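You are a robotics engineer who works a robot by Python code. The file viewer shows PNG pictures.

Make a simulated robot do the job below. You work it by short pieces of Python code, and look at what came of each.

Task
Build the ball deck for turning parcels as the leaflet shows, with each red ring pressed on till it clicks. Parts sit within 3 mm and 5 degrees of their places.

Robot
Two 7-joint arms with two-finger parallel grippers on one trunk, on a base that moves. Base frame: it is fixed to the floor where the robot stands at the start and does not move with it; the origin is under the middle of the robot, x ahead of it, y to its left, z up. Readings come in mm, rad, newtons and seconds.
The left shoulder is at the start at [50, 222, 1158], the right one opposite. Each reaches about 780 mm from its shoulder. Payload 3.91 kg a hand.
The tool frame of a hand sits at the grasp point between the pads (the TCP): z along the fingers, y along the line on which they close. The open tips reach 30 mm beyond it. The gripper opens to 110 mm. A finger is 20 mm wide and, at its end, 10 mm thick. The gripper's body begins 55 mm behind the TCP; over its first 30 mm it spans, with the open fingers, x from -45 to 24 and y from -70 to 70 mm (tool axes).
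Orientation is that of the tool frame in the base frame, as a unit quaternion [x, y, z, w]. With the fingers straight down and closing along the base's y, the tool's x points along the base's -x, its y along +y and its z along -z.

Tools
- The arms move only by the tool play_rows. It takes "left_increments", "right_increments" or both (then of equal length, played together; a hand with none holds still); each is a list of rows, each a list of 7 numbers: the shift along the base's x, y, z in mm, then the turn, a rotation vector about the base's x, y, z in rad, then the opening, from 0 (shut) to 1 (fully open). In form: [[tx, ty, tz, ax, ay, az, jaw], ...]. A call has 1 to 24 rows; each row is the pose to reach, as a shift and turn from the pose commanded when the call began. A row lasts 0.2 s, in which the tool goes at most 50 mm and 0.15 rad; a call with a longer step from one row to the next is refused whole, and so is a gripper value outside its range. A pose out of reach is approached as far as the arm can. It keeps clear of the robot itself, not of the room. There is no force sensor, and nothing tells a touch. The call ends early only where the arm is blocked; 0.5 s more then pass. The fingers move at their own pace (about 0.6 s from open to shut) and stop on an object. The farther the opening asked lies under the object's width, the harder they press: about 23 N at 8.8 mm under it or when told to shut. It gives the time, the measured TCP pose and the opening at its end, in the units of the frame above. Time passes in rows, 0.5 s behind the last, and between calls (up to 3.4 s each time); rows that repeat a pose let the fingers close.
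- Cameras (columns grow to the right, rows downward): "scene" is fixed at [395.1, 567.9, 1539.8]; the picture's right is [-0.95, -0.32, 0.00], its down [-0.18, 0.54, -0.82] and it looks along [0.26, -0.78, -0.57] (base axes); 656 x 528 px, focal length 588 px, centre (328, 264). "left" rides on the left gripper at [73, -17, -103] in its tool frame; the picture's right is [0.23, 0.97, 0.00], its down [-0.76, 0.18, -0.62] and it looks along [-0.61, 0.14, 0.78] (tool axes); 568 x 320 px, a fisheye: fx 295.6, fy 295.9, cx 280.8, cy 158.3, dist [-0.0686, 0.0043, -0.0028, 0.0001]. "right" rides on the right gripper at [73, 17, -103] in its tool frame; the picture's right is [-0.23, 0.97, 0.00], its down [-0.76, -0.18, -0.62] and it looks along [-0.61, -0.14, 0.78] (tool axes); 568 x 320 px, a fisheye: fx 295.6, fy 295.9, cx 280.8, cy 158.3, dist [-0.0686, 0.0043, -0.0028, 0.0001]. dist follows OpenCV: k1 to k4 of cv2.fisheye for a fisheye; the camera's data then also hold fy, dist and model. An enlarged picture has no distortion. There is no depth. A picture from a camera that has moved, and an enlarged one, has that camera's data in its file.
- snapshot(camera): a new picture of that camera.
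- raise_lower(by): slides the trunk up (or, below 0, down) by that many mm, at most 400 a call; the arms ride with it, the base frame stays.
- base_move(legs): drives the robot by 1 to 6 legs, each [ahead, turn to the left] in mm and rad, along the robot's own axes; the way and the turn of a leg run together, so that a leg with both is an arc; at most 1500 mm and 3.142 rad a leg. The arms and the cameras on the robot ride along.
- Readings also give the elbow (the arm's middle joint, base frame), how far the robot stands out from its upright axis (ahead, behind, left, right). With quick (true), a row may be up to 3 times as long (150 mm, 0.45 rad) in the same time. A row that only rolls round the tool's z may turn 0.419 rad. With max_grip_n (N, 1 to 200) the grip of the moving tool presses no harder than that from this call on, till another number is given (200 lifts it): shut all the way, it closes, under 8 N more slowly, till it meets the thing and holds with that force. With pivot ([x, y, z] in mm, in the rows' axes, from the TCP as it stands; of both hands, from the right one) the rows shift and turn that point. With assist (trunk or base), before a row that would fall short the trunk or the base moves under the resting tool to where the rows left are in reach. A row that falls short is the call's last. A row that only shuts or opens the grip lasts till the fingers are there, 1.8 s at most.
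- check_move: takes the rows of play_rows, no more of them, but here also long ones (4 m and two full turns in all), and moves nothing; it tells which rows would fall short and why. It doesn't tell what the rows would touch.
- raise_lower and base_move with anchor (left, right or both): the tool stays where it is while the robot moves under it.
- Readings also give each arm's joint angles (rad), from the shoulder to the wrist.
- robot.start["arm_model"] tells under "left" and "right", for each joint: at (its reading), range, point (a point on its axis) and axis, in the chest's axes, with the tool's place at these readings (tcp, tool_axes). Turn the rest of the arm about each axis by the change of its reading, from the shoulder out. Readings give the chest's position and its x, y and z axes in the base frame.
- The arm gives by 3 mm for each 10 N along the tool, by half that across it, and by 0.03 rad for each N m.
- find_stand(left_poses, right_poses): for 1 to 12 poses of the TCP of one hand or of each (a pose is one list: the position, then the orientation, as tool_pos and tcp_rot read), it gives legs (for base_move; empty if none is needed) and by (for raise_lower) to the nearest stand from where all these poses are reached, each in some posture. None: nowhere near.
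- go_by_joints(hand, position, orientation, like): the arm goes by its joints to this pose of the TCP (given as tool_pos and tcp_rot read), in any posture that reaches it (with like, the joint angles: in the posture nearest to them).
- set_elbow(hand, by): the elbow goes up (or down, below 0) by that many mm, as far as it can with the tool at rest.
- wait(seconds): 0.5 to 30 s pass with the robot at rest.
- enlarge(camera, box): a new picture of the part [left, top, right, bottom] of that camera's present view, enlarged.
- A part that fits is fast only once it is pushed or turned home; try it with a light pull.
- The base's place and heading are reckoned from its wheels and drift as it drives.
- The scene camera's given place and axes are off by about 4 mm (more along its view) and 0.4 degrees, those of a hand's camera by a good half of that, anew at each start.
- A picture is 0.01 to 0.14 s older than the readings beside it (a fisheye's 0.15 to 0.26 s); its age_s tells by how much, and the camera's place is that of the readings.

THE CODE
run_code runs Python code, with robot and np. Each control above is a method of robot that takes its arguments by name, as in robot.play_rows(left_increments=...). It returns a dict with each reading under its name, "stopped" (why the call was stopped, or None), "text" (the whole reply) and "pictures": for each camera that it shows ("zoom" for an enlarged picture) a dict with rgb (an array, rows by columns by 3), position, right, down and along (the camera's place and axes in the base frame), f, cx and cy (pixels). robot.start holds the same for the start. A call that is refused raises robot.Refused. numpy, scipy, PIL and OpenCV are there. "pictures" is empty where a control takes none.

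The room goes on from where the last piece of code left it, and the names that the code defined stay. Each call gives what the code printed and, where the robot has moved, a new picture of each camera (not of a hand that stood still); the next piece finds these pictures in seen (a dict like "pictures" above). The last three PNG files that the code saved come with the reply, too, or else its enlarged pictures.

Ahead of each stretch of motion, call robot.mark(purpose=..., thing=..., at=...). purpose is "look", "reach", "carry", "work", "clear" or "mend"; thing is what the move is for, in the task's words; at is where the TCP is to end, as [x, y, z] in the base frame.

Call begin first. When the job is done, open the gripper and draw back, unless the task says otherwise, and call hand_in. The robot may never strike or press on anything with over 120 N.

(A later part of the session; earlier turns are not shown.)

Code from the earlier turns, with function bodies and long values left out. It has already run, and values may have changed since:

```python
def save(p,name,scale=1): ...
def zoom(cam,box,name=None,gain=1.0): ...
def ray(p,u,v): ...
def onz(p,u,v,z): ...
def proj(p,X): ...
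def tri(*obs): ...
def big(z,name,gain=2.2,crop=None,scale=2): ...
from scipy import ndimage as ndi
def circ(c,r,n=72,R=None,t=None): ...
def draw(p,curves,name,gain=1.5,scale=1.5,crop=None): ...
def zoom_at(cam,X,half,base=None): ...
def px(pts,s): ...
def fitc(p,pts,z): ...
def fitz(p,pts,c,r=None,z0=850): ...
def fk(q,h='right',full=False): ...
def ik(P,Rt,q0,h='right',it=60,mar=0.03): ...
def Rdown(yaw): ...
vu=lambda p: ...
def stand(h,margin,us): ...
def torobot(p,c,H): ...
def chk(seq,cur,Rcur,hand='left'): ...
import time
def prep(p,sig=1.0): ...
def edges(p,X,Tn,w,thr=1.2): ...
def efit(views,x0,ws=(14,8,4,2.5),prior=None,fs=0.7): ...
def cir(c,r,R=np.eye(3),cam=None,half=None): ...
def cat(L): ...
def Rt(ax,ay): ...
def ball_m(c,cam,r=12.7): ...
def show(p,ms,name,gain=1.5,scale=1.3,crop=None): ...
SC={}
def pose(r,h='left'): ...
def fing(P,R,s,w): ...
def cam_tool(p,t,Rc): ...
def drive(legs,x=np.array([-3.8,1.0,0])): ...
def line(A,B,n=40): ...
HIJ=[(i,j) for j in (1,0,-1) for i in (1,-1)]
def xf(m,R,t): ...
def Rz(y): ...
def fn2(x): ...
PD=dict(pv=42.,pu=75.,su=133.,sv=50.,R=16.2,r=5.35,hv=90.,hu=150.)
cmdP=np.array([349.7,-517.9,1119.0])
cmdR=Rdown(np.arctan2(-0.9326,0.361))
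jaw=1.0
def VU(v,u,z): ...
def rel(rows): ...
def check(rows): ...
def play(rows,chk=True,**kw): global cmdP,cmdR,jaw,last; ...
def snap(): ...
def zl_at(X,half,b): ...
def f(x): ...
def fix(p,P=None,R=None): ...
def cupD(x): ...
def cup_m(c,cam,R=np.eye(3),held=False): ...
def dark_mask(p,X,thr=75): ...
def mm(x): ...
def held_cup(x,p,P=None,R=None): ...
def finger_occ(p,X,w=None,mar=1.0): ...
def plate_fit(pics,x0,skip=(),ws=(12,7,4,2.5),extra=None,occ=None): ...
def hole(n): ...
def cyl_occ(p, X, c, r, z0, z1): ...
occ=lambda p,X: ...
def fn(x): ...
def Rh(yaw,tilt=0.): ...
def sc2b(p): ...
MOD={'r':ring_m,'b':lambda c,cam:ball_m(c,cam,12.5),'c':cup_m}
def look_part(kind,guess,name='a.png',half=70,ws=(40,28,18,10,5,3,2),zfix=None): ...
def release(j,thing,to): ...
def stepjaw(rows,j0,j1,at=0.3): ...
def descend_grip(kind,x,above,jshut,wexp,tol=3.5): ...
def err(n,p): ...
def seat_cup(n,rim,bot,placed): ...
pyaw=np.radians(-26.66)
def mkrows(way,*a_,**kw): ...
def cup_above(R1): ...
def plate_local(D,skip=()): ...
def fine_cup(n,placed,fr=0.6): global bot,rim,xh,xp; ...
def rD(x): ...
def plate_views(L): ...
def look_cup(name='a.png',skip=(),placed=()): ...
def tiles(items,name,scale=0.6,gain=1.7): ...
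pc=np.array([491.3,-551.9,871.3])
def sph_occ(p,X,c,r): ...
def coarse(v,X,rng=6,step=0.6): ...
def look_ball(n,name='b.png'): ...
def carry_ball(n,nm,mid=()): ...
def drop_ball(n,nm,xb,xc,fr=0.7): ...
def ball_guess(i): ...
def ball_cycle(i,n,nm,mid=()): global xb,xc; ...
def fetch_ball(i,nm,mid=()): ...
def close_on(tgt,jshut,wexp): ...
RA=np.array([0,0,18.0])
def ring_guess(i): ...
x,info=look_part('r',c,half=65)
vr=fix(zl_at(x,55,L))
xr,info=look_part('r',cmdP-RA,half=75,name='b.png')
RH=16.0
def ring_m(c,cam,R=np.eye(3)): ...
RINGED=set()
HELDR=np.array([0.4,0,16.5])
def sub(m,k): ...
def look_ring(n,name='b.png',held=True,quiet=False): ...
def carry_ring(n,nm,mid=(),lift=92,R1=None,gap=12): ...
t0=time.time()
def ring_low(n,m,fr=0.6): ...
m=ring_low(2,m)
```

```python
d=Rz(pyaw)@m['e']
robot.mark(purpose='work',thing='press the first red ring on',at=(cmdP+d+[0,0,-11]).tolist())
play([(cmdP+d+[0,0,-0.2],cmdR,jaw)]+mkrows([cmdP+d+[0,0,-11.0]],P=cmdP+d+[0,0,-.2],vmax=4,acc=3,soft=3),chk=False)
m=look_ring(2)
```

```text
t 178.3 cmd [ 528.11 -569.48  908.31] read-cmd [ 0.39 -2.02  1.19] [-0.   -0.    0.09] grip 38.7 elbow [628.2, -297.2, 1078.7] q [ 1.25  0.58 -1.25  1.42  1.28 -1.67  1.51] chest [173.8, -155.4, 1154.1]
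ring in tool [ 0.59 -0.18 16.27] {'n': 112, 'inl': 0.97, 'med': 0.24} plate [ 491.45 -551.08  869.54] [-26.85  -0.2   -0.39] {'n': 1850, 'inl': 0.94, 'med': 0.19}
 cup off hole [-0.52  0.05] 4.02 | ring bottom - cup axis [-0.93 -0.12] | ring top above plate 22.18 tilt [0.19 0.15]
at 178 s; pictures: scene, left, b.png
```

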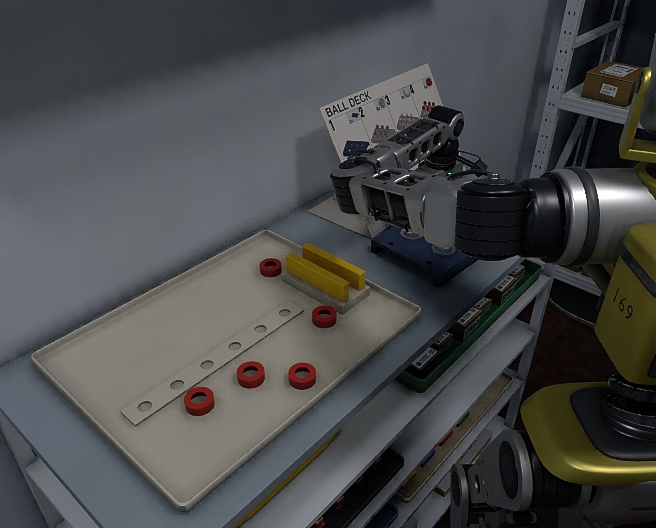

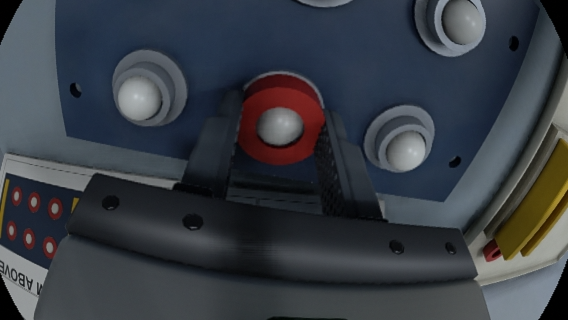

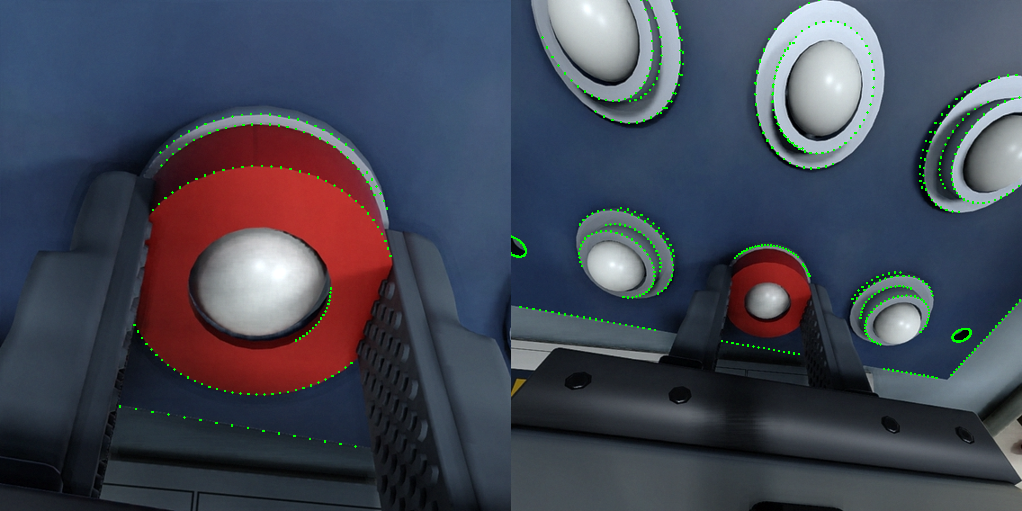

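```python
d=Rz(pyaw)@np.array([0.4,0,0])
play(mkrows([cmdP+d+[0,0,-7.0]],vmax=3,acc=2.5,soft=1.5),chk=False)
m=look_ring(2)
```

```text
t 179.3 cmd [ 528.47 -569.66  901.31] read-cmd [-0.07 -1.74  8.19] [-0.05 -0.22  0.09] grip 38.7 elbow [626.4, -301.7, 1077.8] q [ 1.24  0.58 -1.25  1.41  1.28 -1.66  1.51] chest [172.2, -154.3, 1155.3]
ring in tool [ 0.57 -0.16 16.29] {'n': 96, 'inl': 0.99, 'med': 0.21} plate [ 493.03 -551.08  869.4 ] [-25.08  -0.6   -1.52] {'n': 1349, 'inl': 0.65, 'med': 0.66}
 cup off hole [-7.25 -3.59] 12.79 | ring bottom - cup axis [4.66 1.6 ] | ring top above plate 14.50 tilt [1.47 0.26]
at 179 s; pictures: scene, b.png
```

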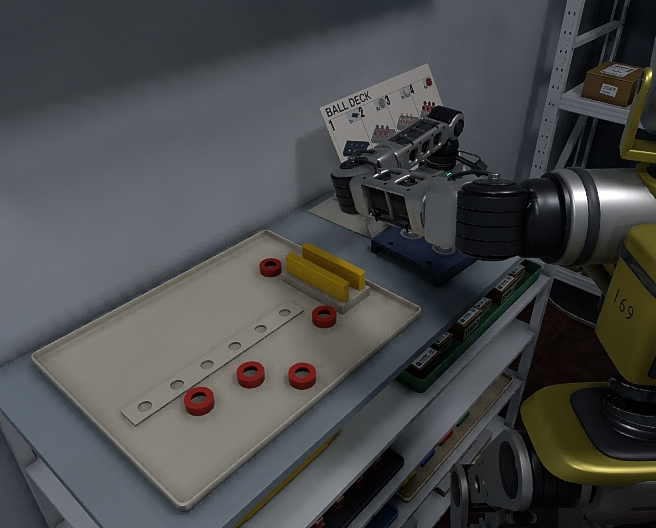

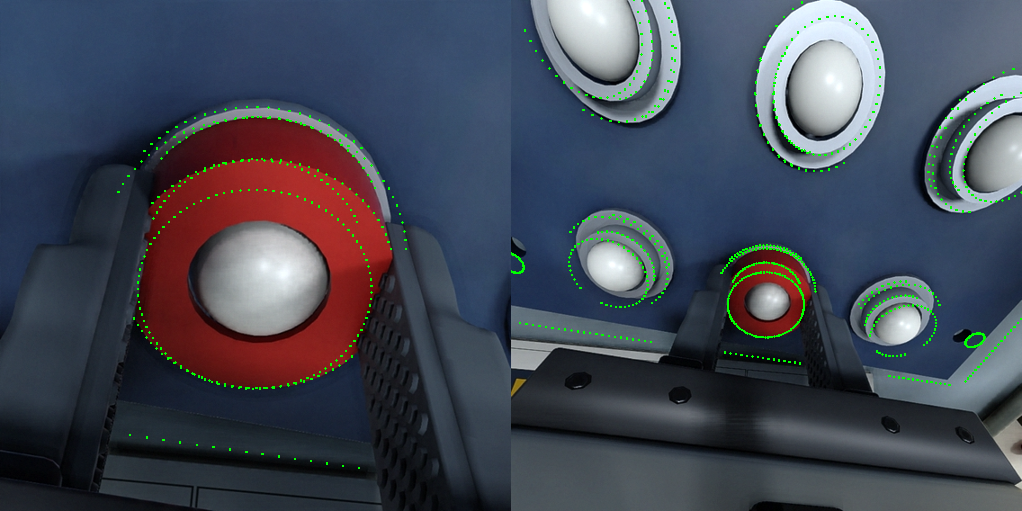

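```python
def look_ring(n,name='b.png',top=None,free_z=False):
    global cmdP
    keep=cmdP.copy()
    if top is not None: cmdP=np.r_[cmdP[:2],pc[2]+top-(cmdR@HELDR)[2]]
    try: return _look_ring(n,name,free_z)
    finally: cmdP=keep
def _look_ring(n,name,free_z):
    L=fix(snap()); rc=cmdP+cmdR@HELDR; v=fix(zl_at(0.6*rc+0.4*hole(n),80,L)); W=[fix(zoom('left',[60,0,500,200])),fix(zoom('left',[90,10,470,200]))]+plate_views(L)[1:]
    def fr(x):
        m=ring_m(x[:3],v['position'],Rt(*x[3:5])); ok=m[2]&~finger_occ(v,m[0],mar=1.)
        bo=sph_occ(v,m[0],hole(n)+[0,0,12.7],13.8)&(m[0][:,2]<pc[2]+27); bo[:96]=False; bo[192:]=False
        return m[0],m[1],ok&~bo
    xr,i1=efit([(v,fr)],[*rc,0,0],ws=(24,14,8,4,2.5,2))
    def occ(p,X,own=None):
        o=finger_occ(p,X,mar=2)|cyl_occ(p,X,xr[:3],22.8,xr[2]-RH,xr[2])
        for k_ in range(6):
            h=hole(k_)
            if k_==own: 
                if k_ not in RINGED: o|=sph_occ(p,X,h+[0,0,12.7],14)&(X[:,2]>pc[2]+8)&((X-h)[:,:2]@(p['position']-h)[:2]<0)
                continue
            o|=cyl_occ(p,X,h,26,pc[2]+2,pc[2]+4)|cyl_occ(p,X,h,24 if k_ in RINGED else 19.5,pc[2]+4,pc[2]+22)
        return o
    PL=plate_local(PD,range(6))
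    def model(x,p):
        Rl=Rt(x[4],x[5]); Rp=Rl@Rz(x[3]); parts=[xf(PL,Rp,x[:3])]; cam=p['position']; z=Rl[:,2]
        for k_,(i,j) in enumerate(HIJ):
            c=x[:3]+Rp@np.array([i*42+x[6+2*k_],j*75+x[7+2*k_],14+(x[18] if k_==n else 0)])
            if k_ in RINGED and k_!=n: m=cat([cir(c+6*z,22.25,Rl),cir(c-10*z,24,Rl,cam,(.2,1.1))])
            else: m=cat([cir(c,17.5,Rl),cir(c-10*z,24,Rl,cam,(-.2,1.1)),cir(c-14*z,24,Rl,cam,(.7,1.1)),cir(c-10*z,17.5,Rl,cam,(.4,1.1))])
            parts.append(m if k_==n else sub(m,2))
        return parts
    x=np.r_[pc,pyaw,-.003,-.006,CO.ravel(),0]
    low=xr[2]-pc[2]<26
    def mk(p,x0,tgt=True):
        parts=model(x0,p); mask=np.concatenate([m[2]&~occ(p,m[0],None if i==0 else i-1)&(tgt or i!=n+1) for i,m in enumerate(parts)])
        def fn(x):
            m=cat(model(x,p)); return m[0],m[1],mask
        return (p,fn)
    pri=lambda x:np.r_[(x[6:18]-CO.ravel())/0.5,x[18]/0.02,(x[4:6]-[-.003,-.006])/0.003]
    x,i2=efit([mk(p,x,False) for p in W[:2]],x,ws=(10,6,3),prior=pri)
    V=[mk(p,x,not low) for p in [v]+W]
    x,i2=efit(V,x,ws=(6,3.5,2.2),prior=pri)
    Rp=Rt(x[4],x[5])@Rz(x[3]); i,j=HIJ[n]; cup=np.array([i*42+x[6+2*n],j*75+x[7+2*n],14+x[18]])
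    ax=Rp.T@Rt(*xr[3:5])[:,2]; top=Rp.T@(xr[:3]-x[:3]); bot=top-RH*ax
    print('ring in tool',cmdR.T@(xr[:3]-cmdP),i1,'plate',x[:3],np.degrees(x[3:6]),i2)
    print(' cup off hole',x[6+2*n:8+2*n],'| ring bottom - cup axis',(bot-cup)[:2],'| ring top above plate %.2f'%top[2],'tilt',np.degrees(ax[:2]))
    if i2['inl']>0.85 and not low: CO[n]=x[6+2*n:8+2*n]
    tiles([(v,[fr(xr)]+([] if low else [V[0][1](x)])),(W[1],[V[2][1](x)])],name,scale=0.9)
    return dict(e=np.r_[(cup-bot)[:2],0],top=top[2],x=x,xr=xr,v=v,tool=cmdR.T@(xr[:3]-cmdP),ok=min(i1['inl'],i2['inl'])>0.8)
CO=np.zeros((6,2)); CO[2]=[-.43,-.13]
m=look_ring(2,top=21)
big(m['v'],'a.png',1.8,scale=1.6)
```

```text
ring in tool [ 0.6  -0.16 16.22] {'n': 122, 'inl': 0.98, 'med': 0.19} plate [ 491.76 -551.17  870.31] [-26.89  -0.18  -0.34] {'n': 1769, 'inl': 0.93, 'med': 0.2}
 cup off hole [-0.43 -0.13] | ring bottom - cup axis [-0.98  0.08] | ring top above plate 22.00 tilt [0.22 0.06]
at 179 s; pictures: b.png, a.png
```

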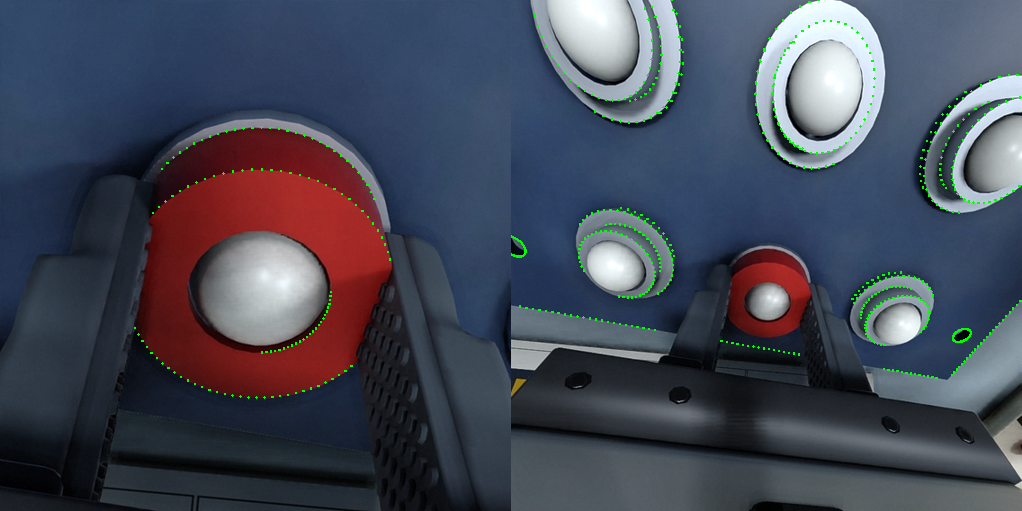

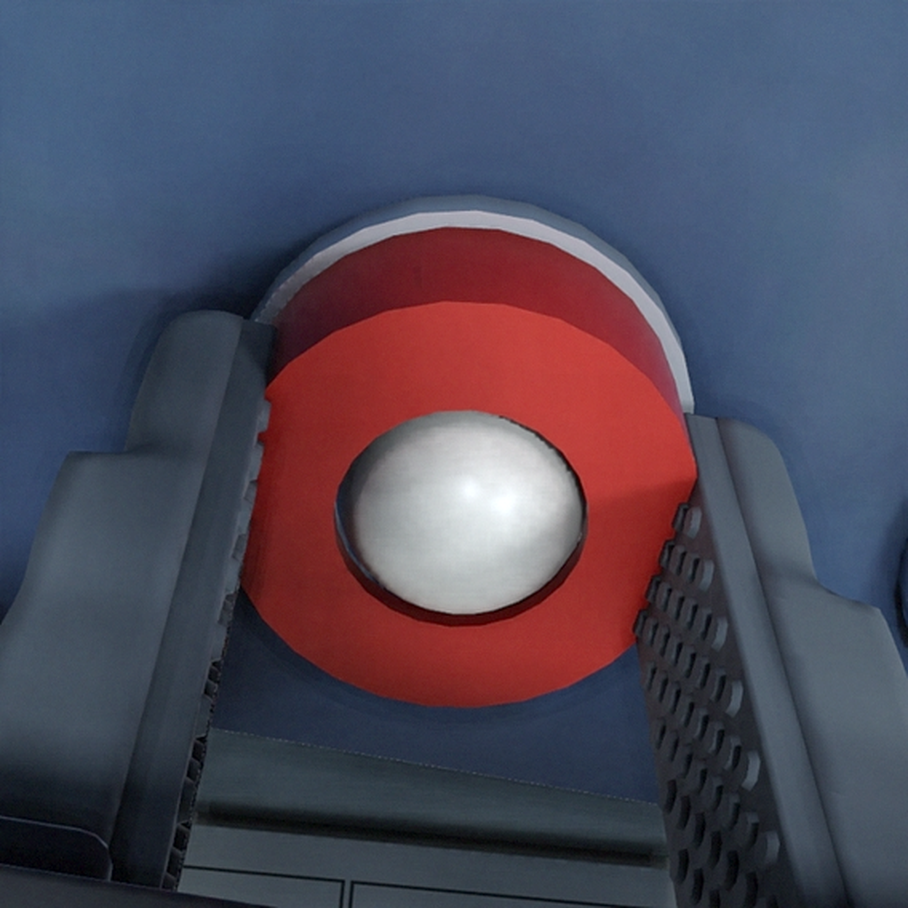

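```python
v_27=m['v']
play(mkrows([cmdP+[0,0,-4.5]],vmax=3,acc=2.5,soft=1.5),chk=False)
m=look_ring(2,top=21)
big(m['v'],'a.png',1.8,scale=1.6)
```

```text
t 180.0 cmd [ 528.47 -569.66  896.81] read-cmd [ 0.03 -1.74 12.39] [-0.5  -0.12 -0.02] grip 38.8 elbow [627.7, -300.3, 1077.4] q [ 1.24  0.58 -1.24  1.42  1.27 -1.66  1.51] chest [171.8, -153.8, 1155.2]
ring in tool [ 0.57 -0.18 16.13] {'n': 124, 'inl': 0.98, 'med': 0.25} plate [ 491.77 -551.1   870.46] [-26.9    0.05  -0.38] {'n': 1778, 'inl': 0.93, 'med': 0.19}
 cup off hole [-0.43 -0.13] | ring bottom - cup axis [-0.97  0.07] | ring top above plate 21.98 tilt [0.24 0.03]
at 180 s; pictures: scene, b.png, a.png
```

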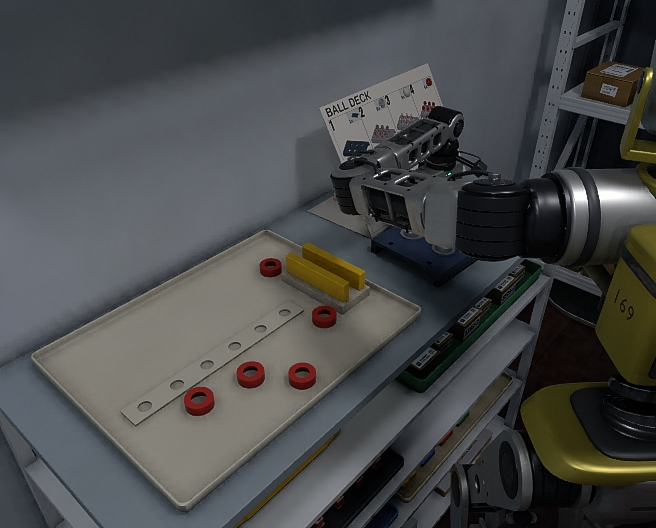

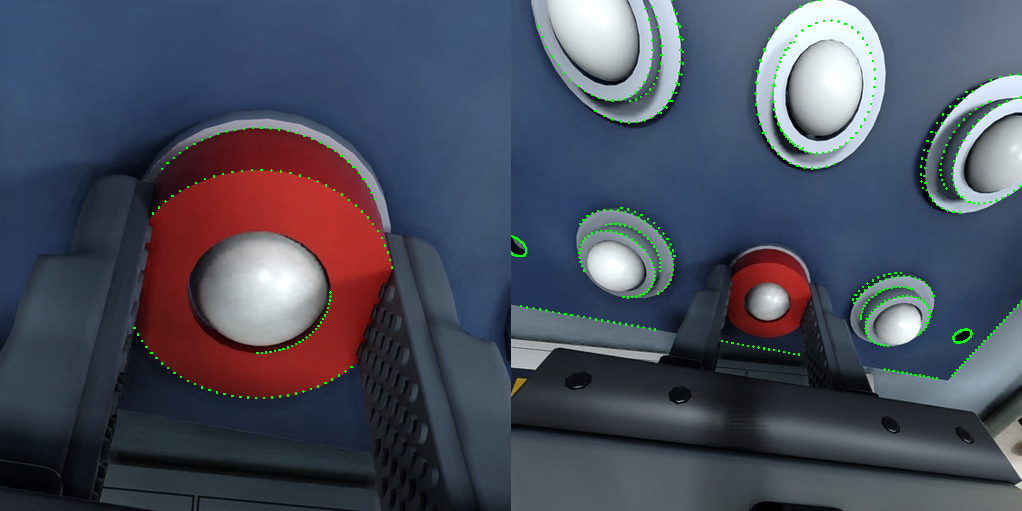

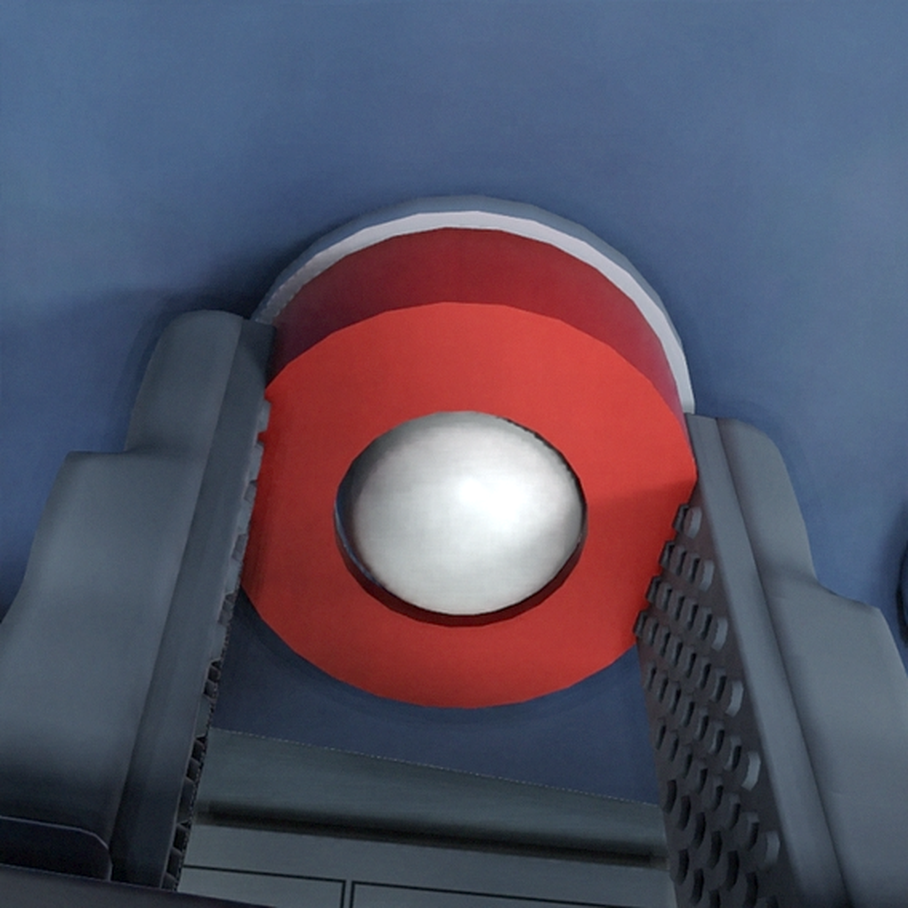

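```python
v_42=m['v']
robot.mark(purpose='work',thing='light pull on the first red ring',at=[*map(float,cmdP[:2]),913.0])
play(mkrows([np.r_[cmdP[:2],913.0]],vmax=6,acc=5,soft=1.5),chk=False)
m=look_ring(2,top=23.5)
big(m['v'],'a.png',1.8,scale=1.6)
```

```text
t 181.1 cmd [ 528.47 -569.66  913.  ] read-cmd [ 0.13 -1.34 -3.2 ] [-0.14 -0.08 -0.02] grip 38.7 elbow [623.6, -300.7, 1079.5] q [ 1.24  0.58 -1.24  1.43  1.28 -1.67  1.52] chest [174.3, -156.2, 1154.1]
ring in tool [ 0.54 -0.2  15.95] {'n': 144, 'inl': 0.98, 'med': 0.23} plate [ 491.52 -551.53  873.17] [-26.9   -0.09  -0.31] {'n': 1828, 'inl': 0.93, 'med': 0.21}
 cup off hole [-0.43 -0.13] | ring bottom - cup axis [-0.93  0.57] | ring top above plate 21.95 tilt [ 0.33 -0.23]
at 181 s; pictures: scene, b.png, a.png
```

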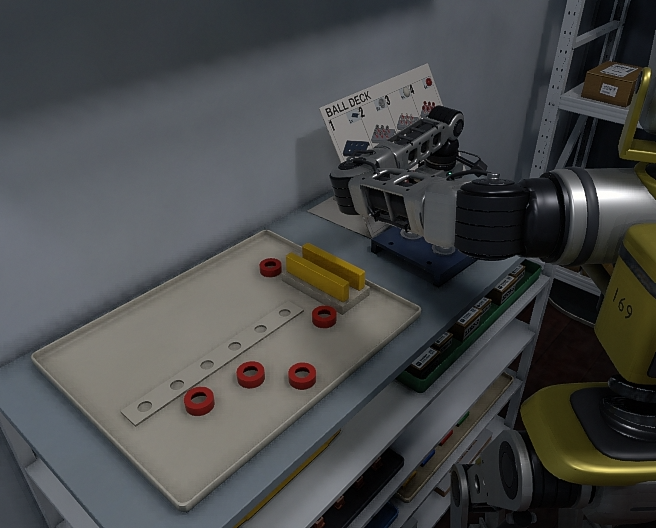

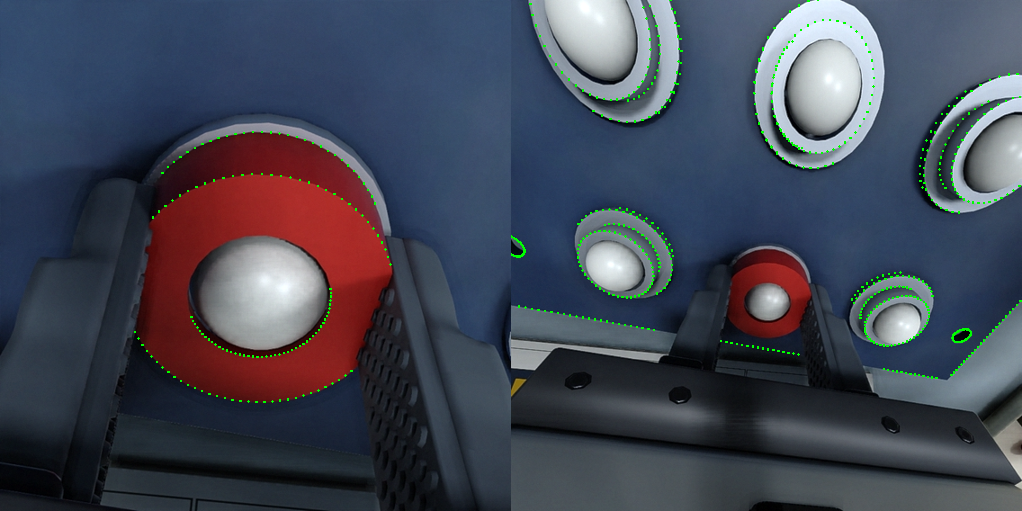

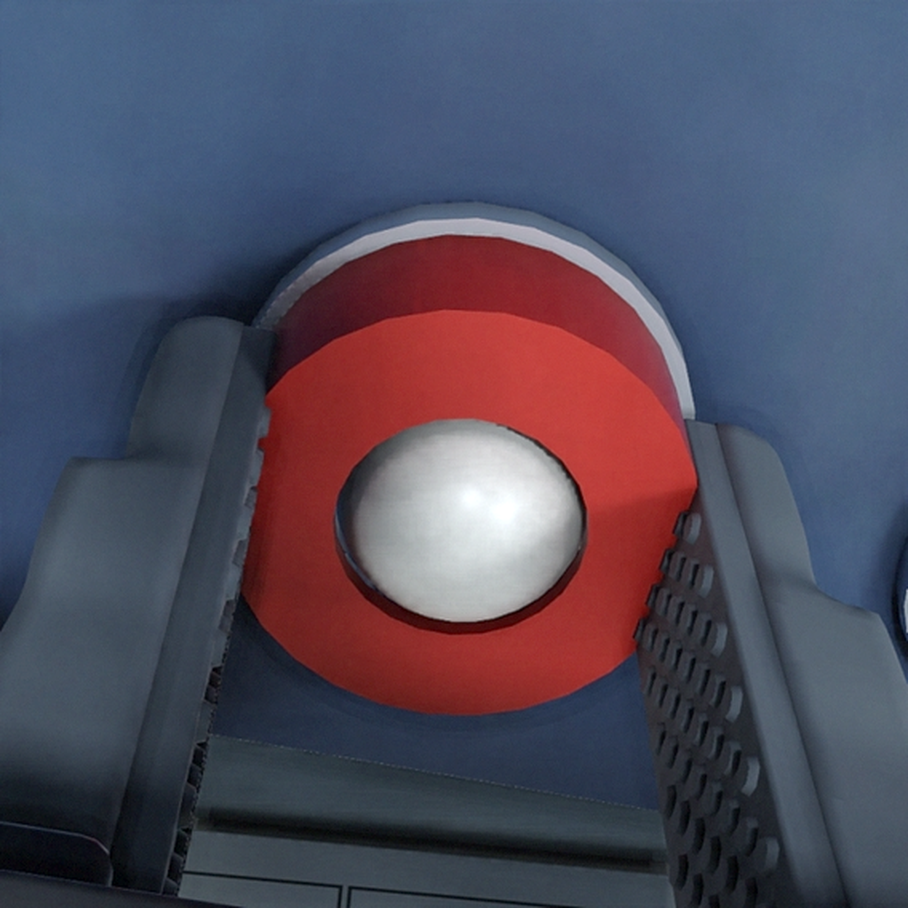

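```python
last=robot.wait(seconds=0.5); P,R=pose(last); print(last['time'],P-cmdP,last['chest position'])
m=look_ring(2,top=23)
big(m['v'],'a.png',1.8,scale=1.6)
```

```text
181.6 [ 0.33 -0.14 -2.5 ] [174.2, -156.1, 1154.3]
ring in tool [ 0.54 -0.2  15.95] {'n': 143, 'inl': 0.98, 'med': 0.23} plate [ 491.54 -551.56  871.82] [-26.87  -0.08  -0.3 ] {'n': 1828, 'inl': 0.93, 'med': 0.2}
 cup off hole [-0.43 -0.13] | ring bottom - cup axis [-0.96  0.57] | ring top above plate 22.82 tilt [ 0.32 -0.23]
at 182 s; pictures: scene, b.png, a.png
```

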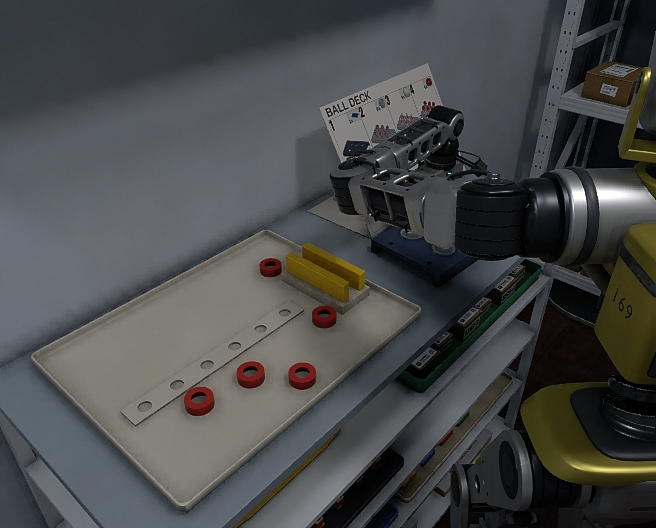

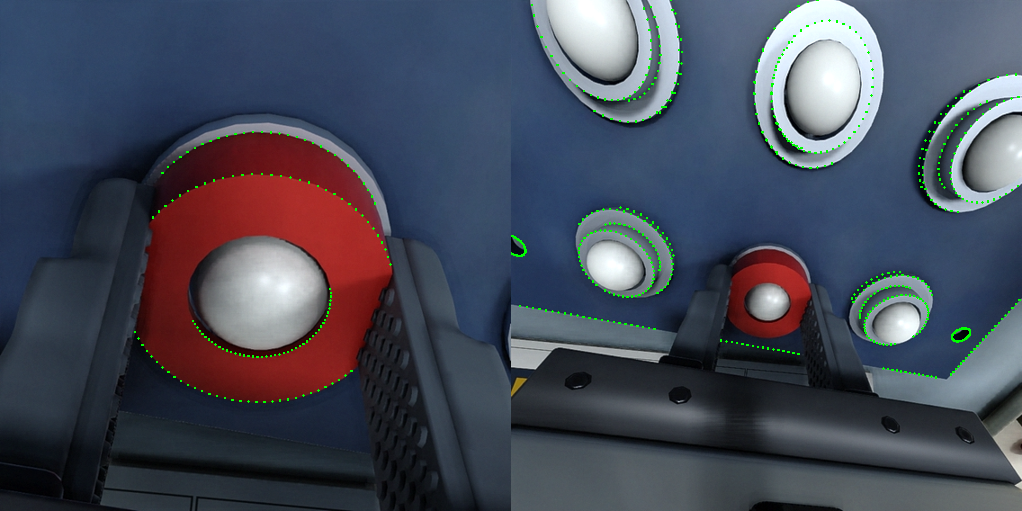

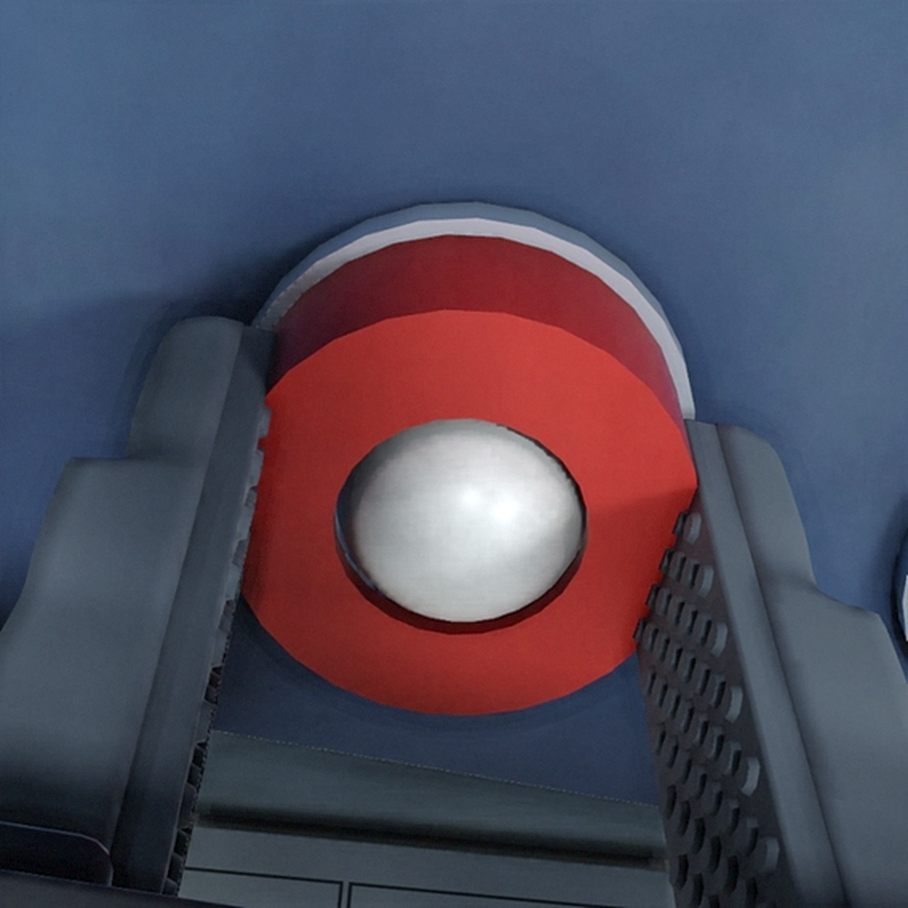

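```python
def rel_check(m,name=None):
    # flange and ball relative to the held ring, along the ring's axis
    v=m['v']; xr=m['xr']; Rr=Rt(*xr[3:5]); cam=v['position']
    def ff(y):
        c=xr[:3]+Rr@np.array([y[0],y[1],-17.5]); q=cat([cir(c,24,Rr,cam,(.55,1.1)),cir(c-4*Rr[:,2],24,Rr,cam,(.75,1.1))]); return q
    # radial profile of brightness toward the camera
    d=cam-xr[:3]; d[2]=0; d/=np.linalg.norm(d); rr=np.arange(18,32,0.05); prof=0
    for an in np.radians(np.arange(-24,25,4)):
        uv=proj(v,xr[:3]+[0,0,-RH]+rr[:,None]*(Rz(an)@d)); prof=prof+np.stack([ndi.map_coordinates(v['rgb'][...,c].astype(float),[uv[:,1],uv[:,0]],order=1) for c in range(3)],1)
    g=np.gradient(ndi.gaussian_filter1d(prof[:,1],2)); i0=g.argmax(); i1=i0+g[i0:].argmin()
    print(' flange band: from r=%.2f to %.2f, width %.2f mm'%(rr[i0],rr[i1],rr[i1]-rr[i0])); return rr[i1]-rr[i0]
rel_check(m)
play(mkrows([cmdP+[0,0,3.0]],vmax=6,acc=5,soft=3),chk=False)
m=look_ring(2,top=26); rel_check(m)
big(m['v'],'a.png',1.8,scale=1.6)
```

```text
flange band: from r=22.30 to 23.85, width 1.55 mm
t 182.4 cmd [ 528.47 -569.66  916.  ] read-cmd [ 0.13 -0.54 -2.2 ] [-0.   -0.   -0.02] grip 38.7 elbow [626.7, -300.8, 1080.1] q [ 1.25  0.58 -1.24  1.42  1.28 -1.68  1.52] chest [174.1, -155.9, 1154.3]
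ring in tool [ 0.54 -0.18 15.92] {'n': 150, 'inl': 0.98, 'med': 0.24} plate [ 491.5  -551.54  871.15] [-26.85  -0.17  -0.41] {'n': 1995, 'inl': 0.9, 'med': 0.21}
 cup off hole [-0.21  0.71] | ring bottom - cup axis [-1.07 -0.28] | ring top above plate 26.41 tilt [ 0.43 -0.23]
 flange band: from r=22.30 to 23.85, width 1.55 mm
at 182 s; pictures: scene, left, b.png, a.png
```

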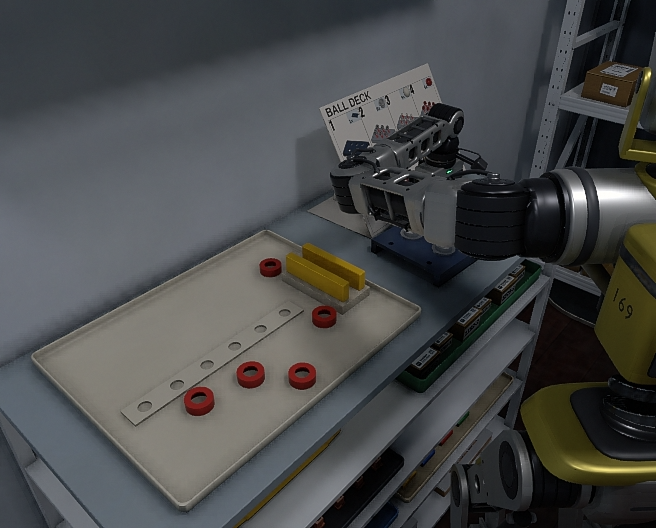

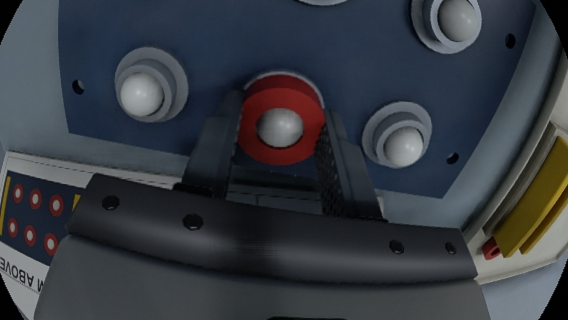

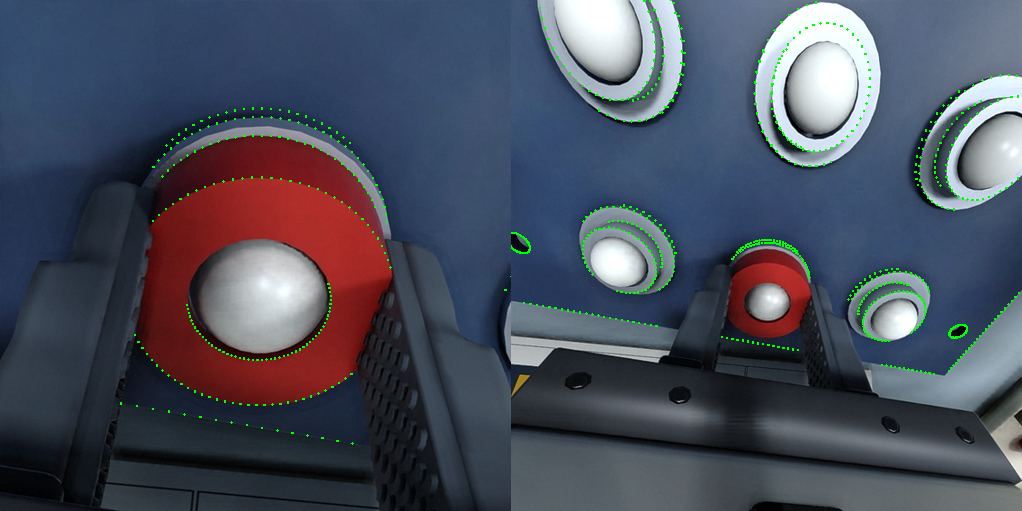

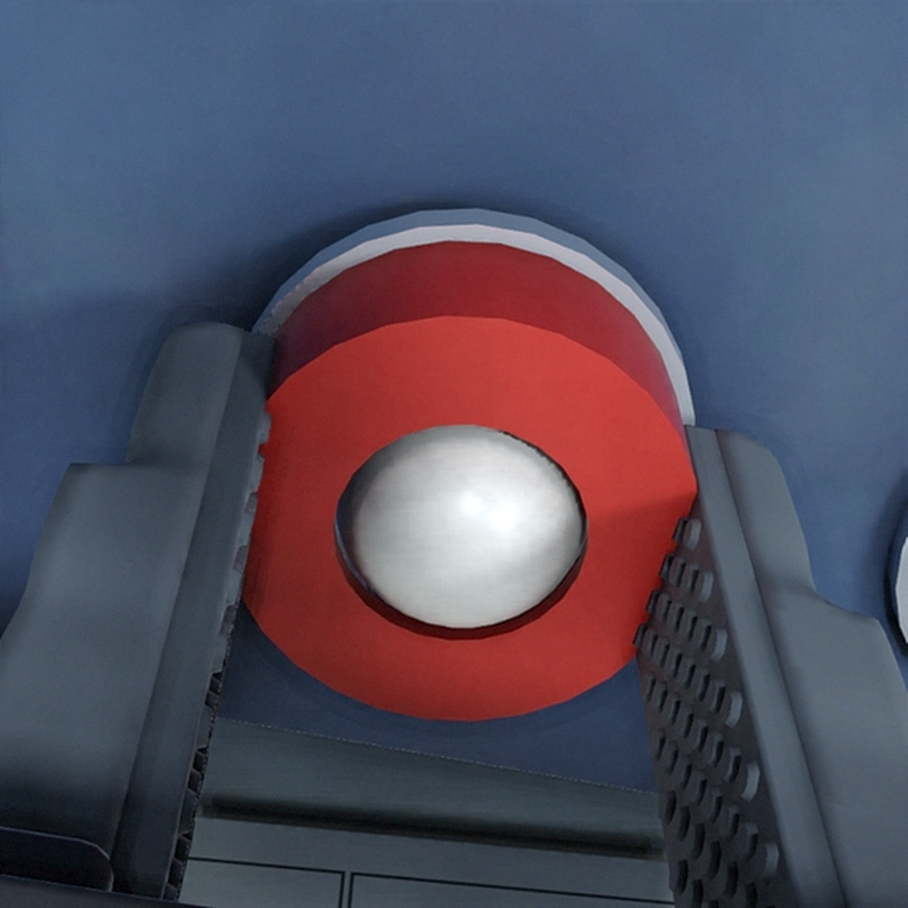

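```python
RH=16.2
def ring_m(c,cam,R=np.eye(3)):
    z=R[:,2]; return cat([cir(c,22.56,R),cir(c,12.12,R),cir(c-RH*z,22.56,R,cam,(.4,1.1))])
MOD['r']=ring_m; HELDR=np.array([-0.5,0.05,17.7])
robot.mark(purpose='work',thing='set the first unit back in its hole',at=[*map(float,cmdP[:2]),908.5])
play(mkrows([cmdP+[0.4,-0.2,-7.5]],vmax=6,acc=5,soft=4),chk=False)
release(0.56,'first red ring',cmdP)
m=look_ring(2,top=20.3); rel_check(m); RINGED.add(2); CO[2]=np.clip(CO[2]-m['e'][:2],-1,1)
def ring_guess(i): return np.r_[SC['ring%d'%i][:2]+[-3.2,2.3],859.5]
def goto_ring(i,nm,mid=(),R1=None,RA_=None):
    c=ring_guess(i); RA_=RA if RA_ is None else RA_; hov=c+RA_+[0,0,36]
    robot.mark(purpose='reach',thing=nm,at=(c+RA_).tolist())
    play(mkrows([cmdP+[0,0,60]]+list(mid)+[hov+[0,0,52],hov],R1,rf=(.2,.75)))
    x,info=look_part('r',c,half=65)
    if info['inl']<0.8 or np.abs(x-c).max()>5.5: raise RuntimeError('ring not where expected')
    return np.r_[(0.6*x+0.4*c)[:2],859.5]
x=goto_ring(1,'second red ring',[VU(740,-130,968)])
```

```text
t 183.1 cmd [ 528.87 -569.86  908.5 ] read-cmd [ 1.03 -1.14 -0.5 ] [-0.36 -0.03 -0.16] grip 38.7 elbow [622.8, -299.5, 1077.6] q [ 1.24  0.58 -1.24  1.42  1.27 -1.66  1.51] chest [173.8, -155.8, 1154.4]
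t 183.7 cmd [ 528.87 -569.86  908.5 ] read-cmd [ 1.93 -0.54 -1.8 ] [ 0.14  0.08 -0.13] grip 61.8 elbow [626.4, -297.0, 1075.8] q [ 1.24  0.58 -1.24  1.42  1.28 -1.67  1.51] chest [174.0, -155.8, 1154.3]
ring in tool [-0.12 -1.65 15.37] {'n': 177, 'inl': 0.97, 'med': 0.23} plate [ 489.95 -552.83  873.19] [-26.81  -0.32  -0.53] {'n': 1717, 'inl': 0.93, 'med': 0.21}
 cup off hole [-0.21  0.71] | ring bottom - cup axis [ 0.9  -0.04] | ring top above plate 20.29 tilt [0.21 0.07]
 flange band: from r=22.55 to 24.15, width 1.60 mm
t 186.9 cmd [ 811.33 -320.21  913.5 ] read-cmd [0.87 0.51 0.8 ] [ 0.14  0.08 -0.13] grip 61.8 elbow [692.7, -59.4, 1130.9] q [ 1.01  1.46 -1.1   1.47  1.52 -1.48  0.73] chest [172.8, -155.7, 1152.3]
r at [ 812.29 -320.45  856.63] guess err [ 0.95 -0.24 -2.87] {'n': 222, 'inl': 0.96, 'med': 0.25} tool [-0.96  0.22 56.87]
at 187 s; pictures: scene, left, b.png, a.png
```

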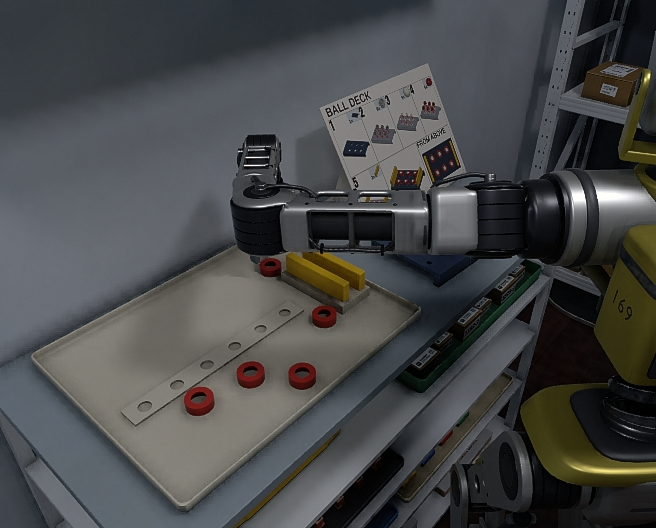

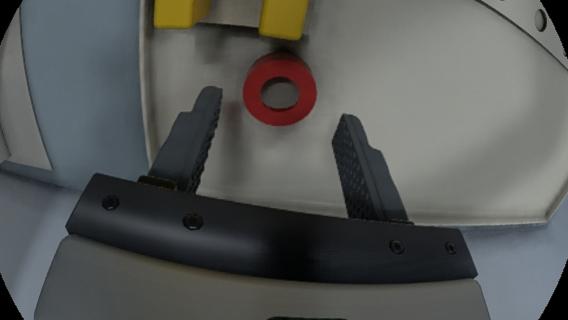

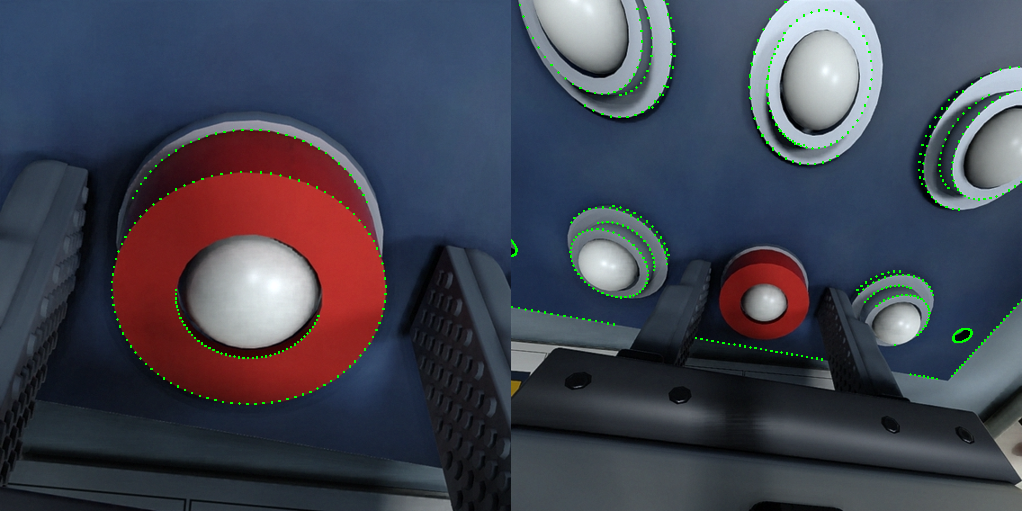

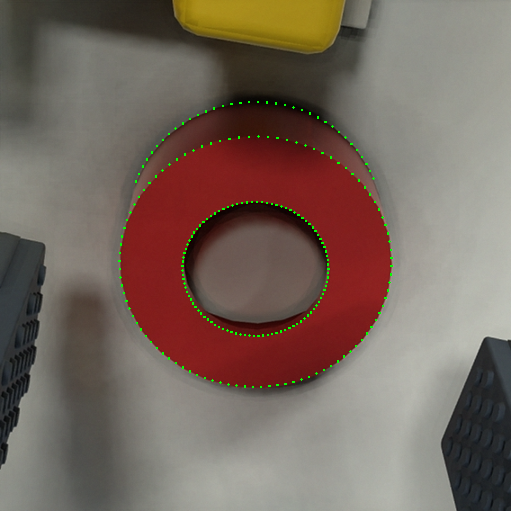

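```python
vrail=fix(zoom('left',[60,0,500,200])); big(vrail,'c.png',1.5,scale=1.5)
RA=np.array([0,0,18.3])
descend_grip('r',x,RA,0.25,40.5)
m=carry_ring(4,'second red ring',[VU(735,-130,978)],lift=98)
```

```text
t 188.5 cmd [ 811.91 -320.35  877.8 ] read-cmd [ 1.39 -0.75 -0.9 ] [ 0.14  0.08 -0.13] grip 61.8 elbow [689.0, -66.7, 1123.1] q [ 0.94  1.43 -1.13  1.43  1.51 -1.38  0.72] chest [172.7, -155.7, 1152.3]
r at [ 811.23 -319.49  860.79] guess err [-0.67  0.86  1.29] {'n': 223, 'inl': 0.96, 'med': 0.32} tool [ 0.99  0.47 17.01]
t 189.1 cmd [ 811.37 -319.67  878.83] read-cmd [ 1.73 -1.03 -1.03] [ 0.14  0.08 -0.13] grip 39.9 elbow [690.5, -68.0, 1122.8] q [ 0.94  1.43 -1.13  1.44  1.51 -1.38  0.72] chest [172.8, -155.7, 1152.3]
t 193.1 cmd [ 494.71 -637.59  931.2 ] read-cmd [ 1.69 -0.01  0.6 ] [ 0.14  0.08 -0.13] grip 40.3 elbow [568.5, -359.3, 1096.3] q [ 1.37  0.31 -1.27  1.05  1.29 -1.67  1.43] chest [174.5, -156.8, 1151.1]
ring in tool [ 0.88  0.11 17.49] {'n': 194, 'inl': 0.96, 'med': 0.22} plate [ 491.16 -552.52  870.24] [-26.75  -0.32  -0.55] {'n': 2119, 'inl': 0.92, 'med': 0.24}
 cup off hole [-0.46 -0.03] | ring bottom - cup axis [-0.52  0.75] | ring top above plate 42.98 tilt [0.17 0.01]
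at 193 s; pictures: scene, left, c.png, a.png, b.png
```

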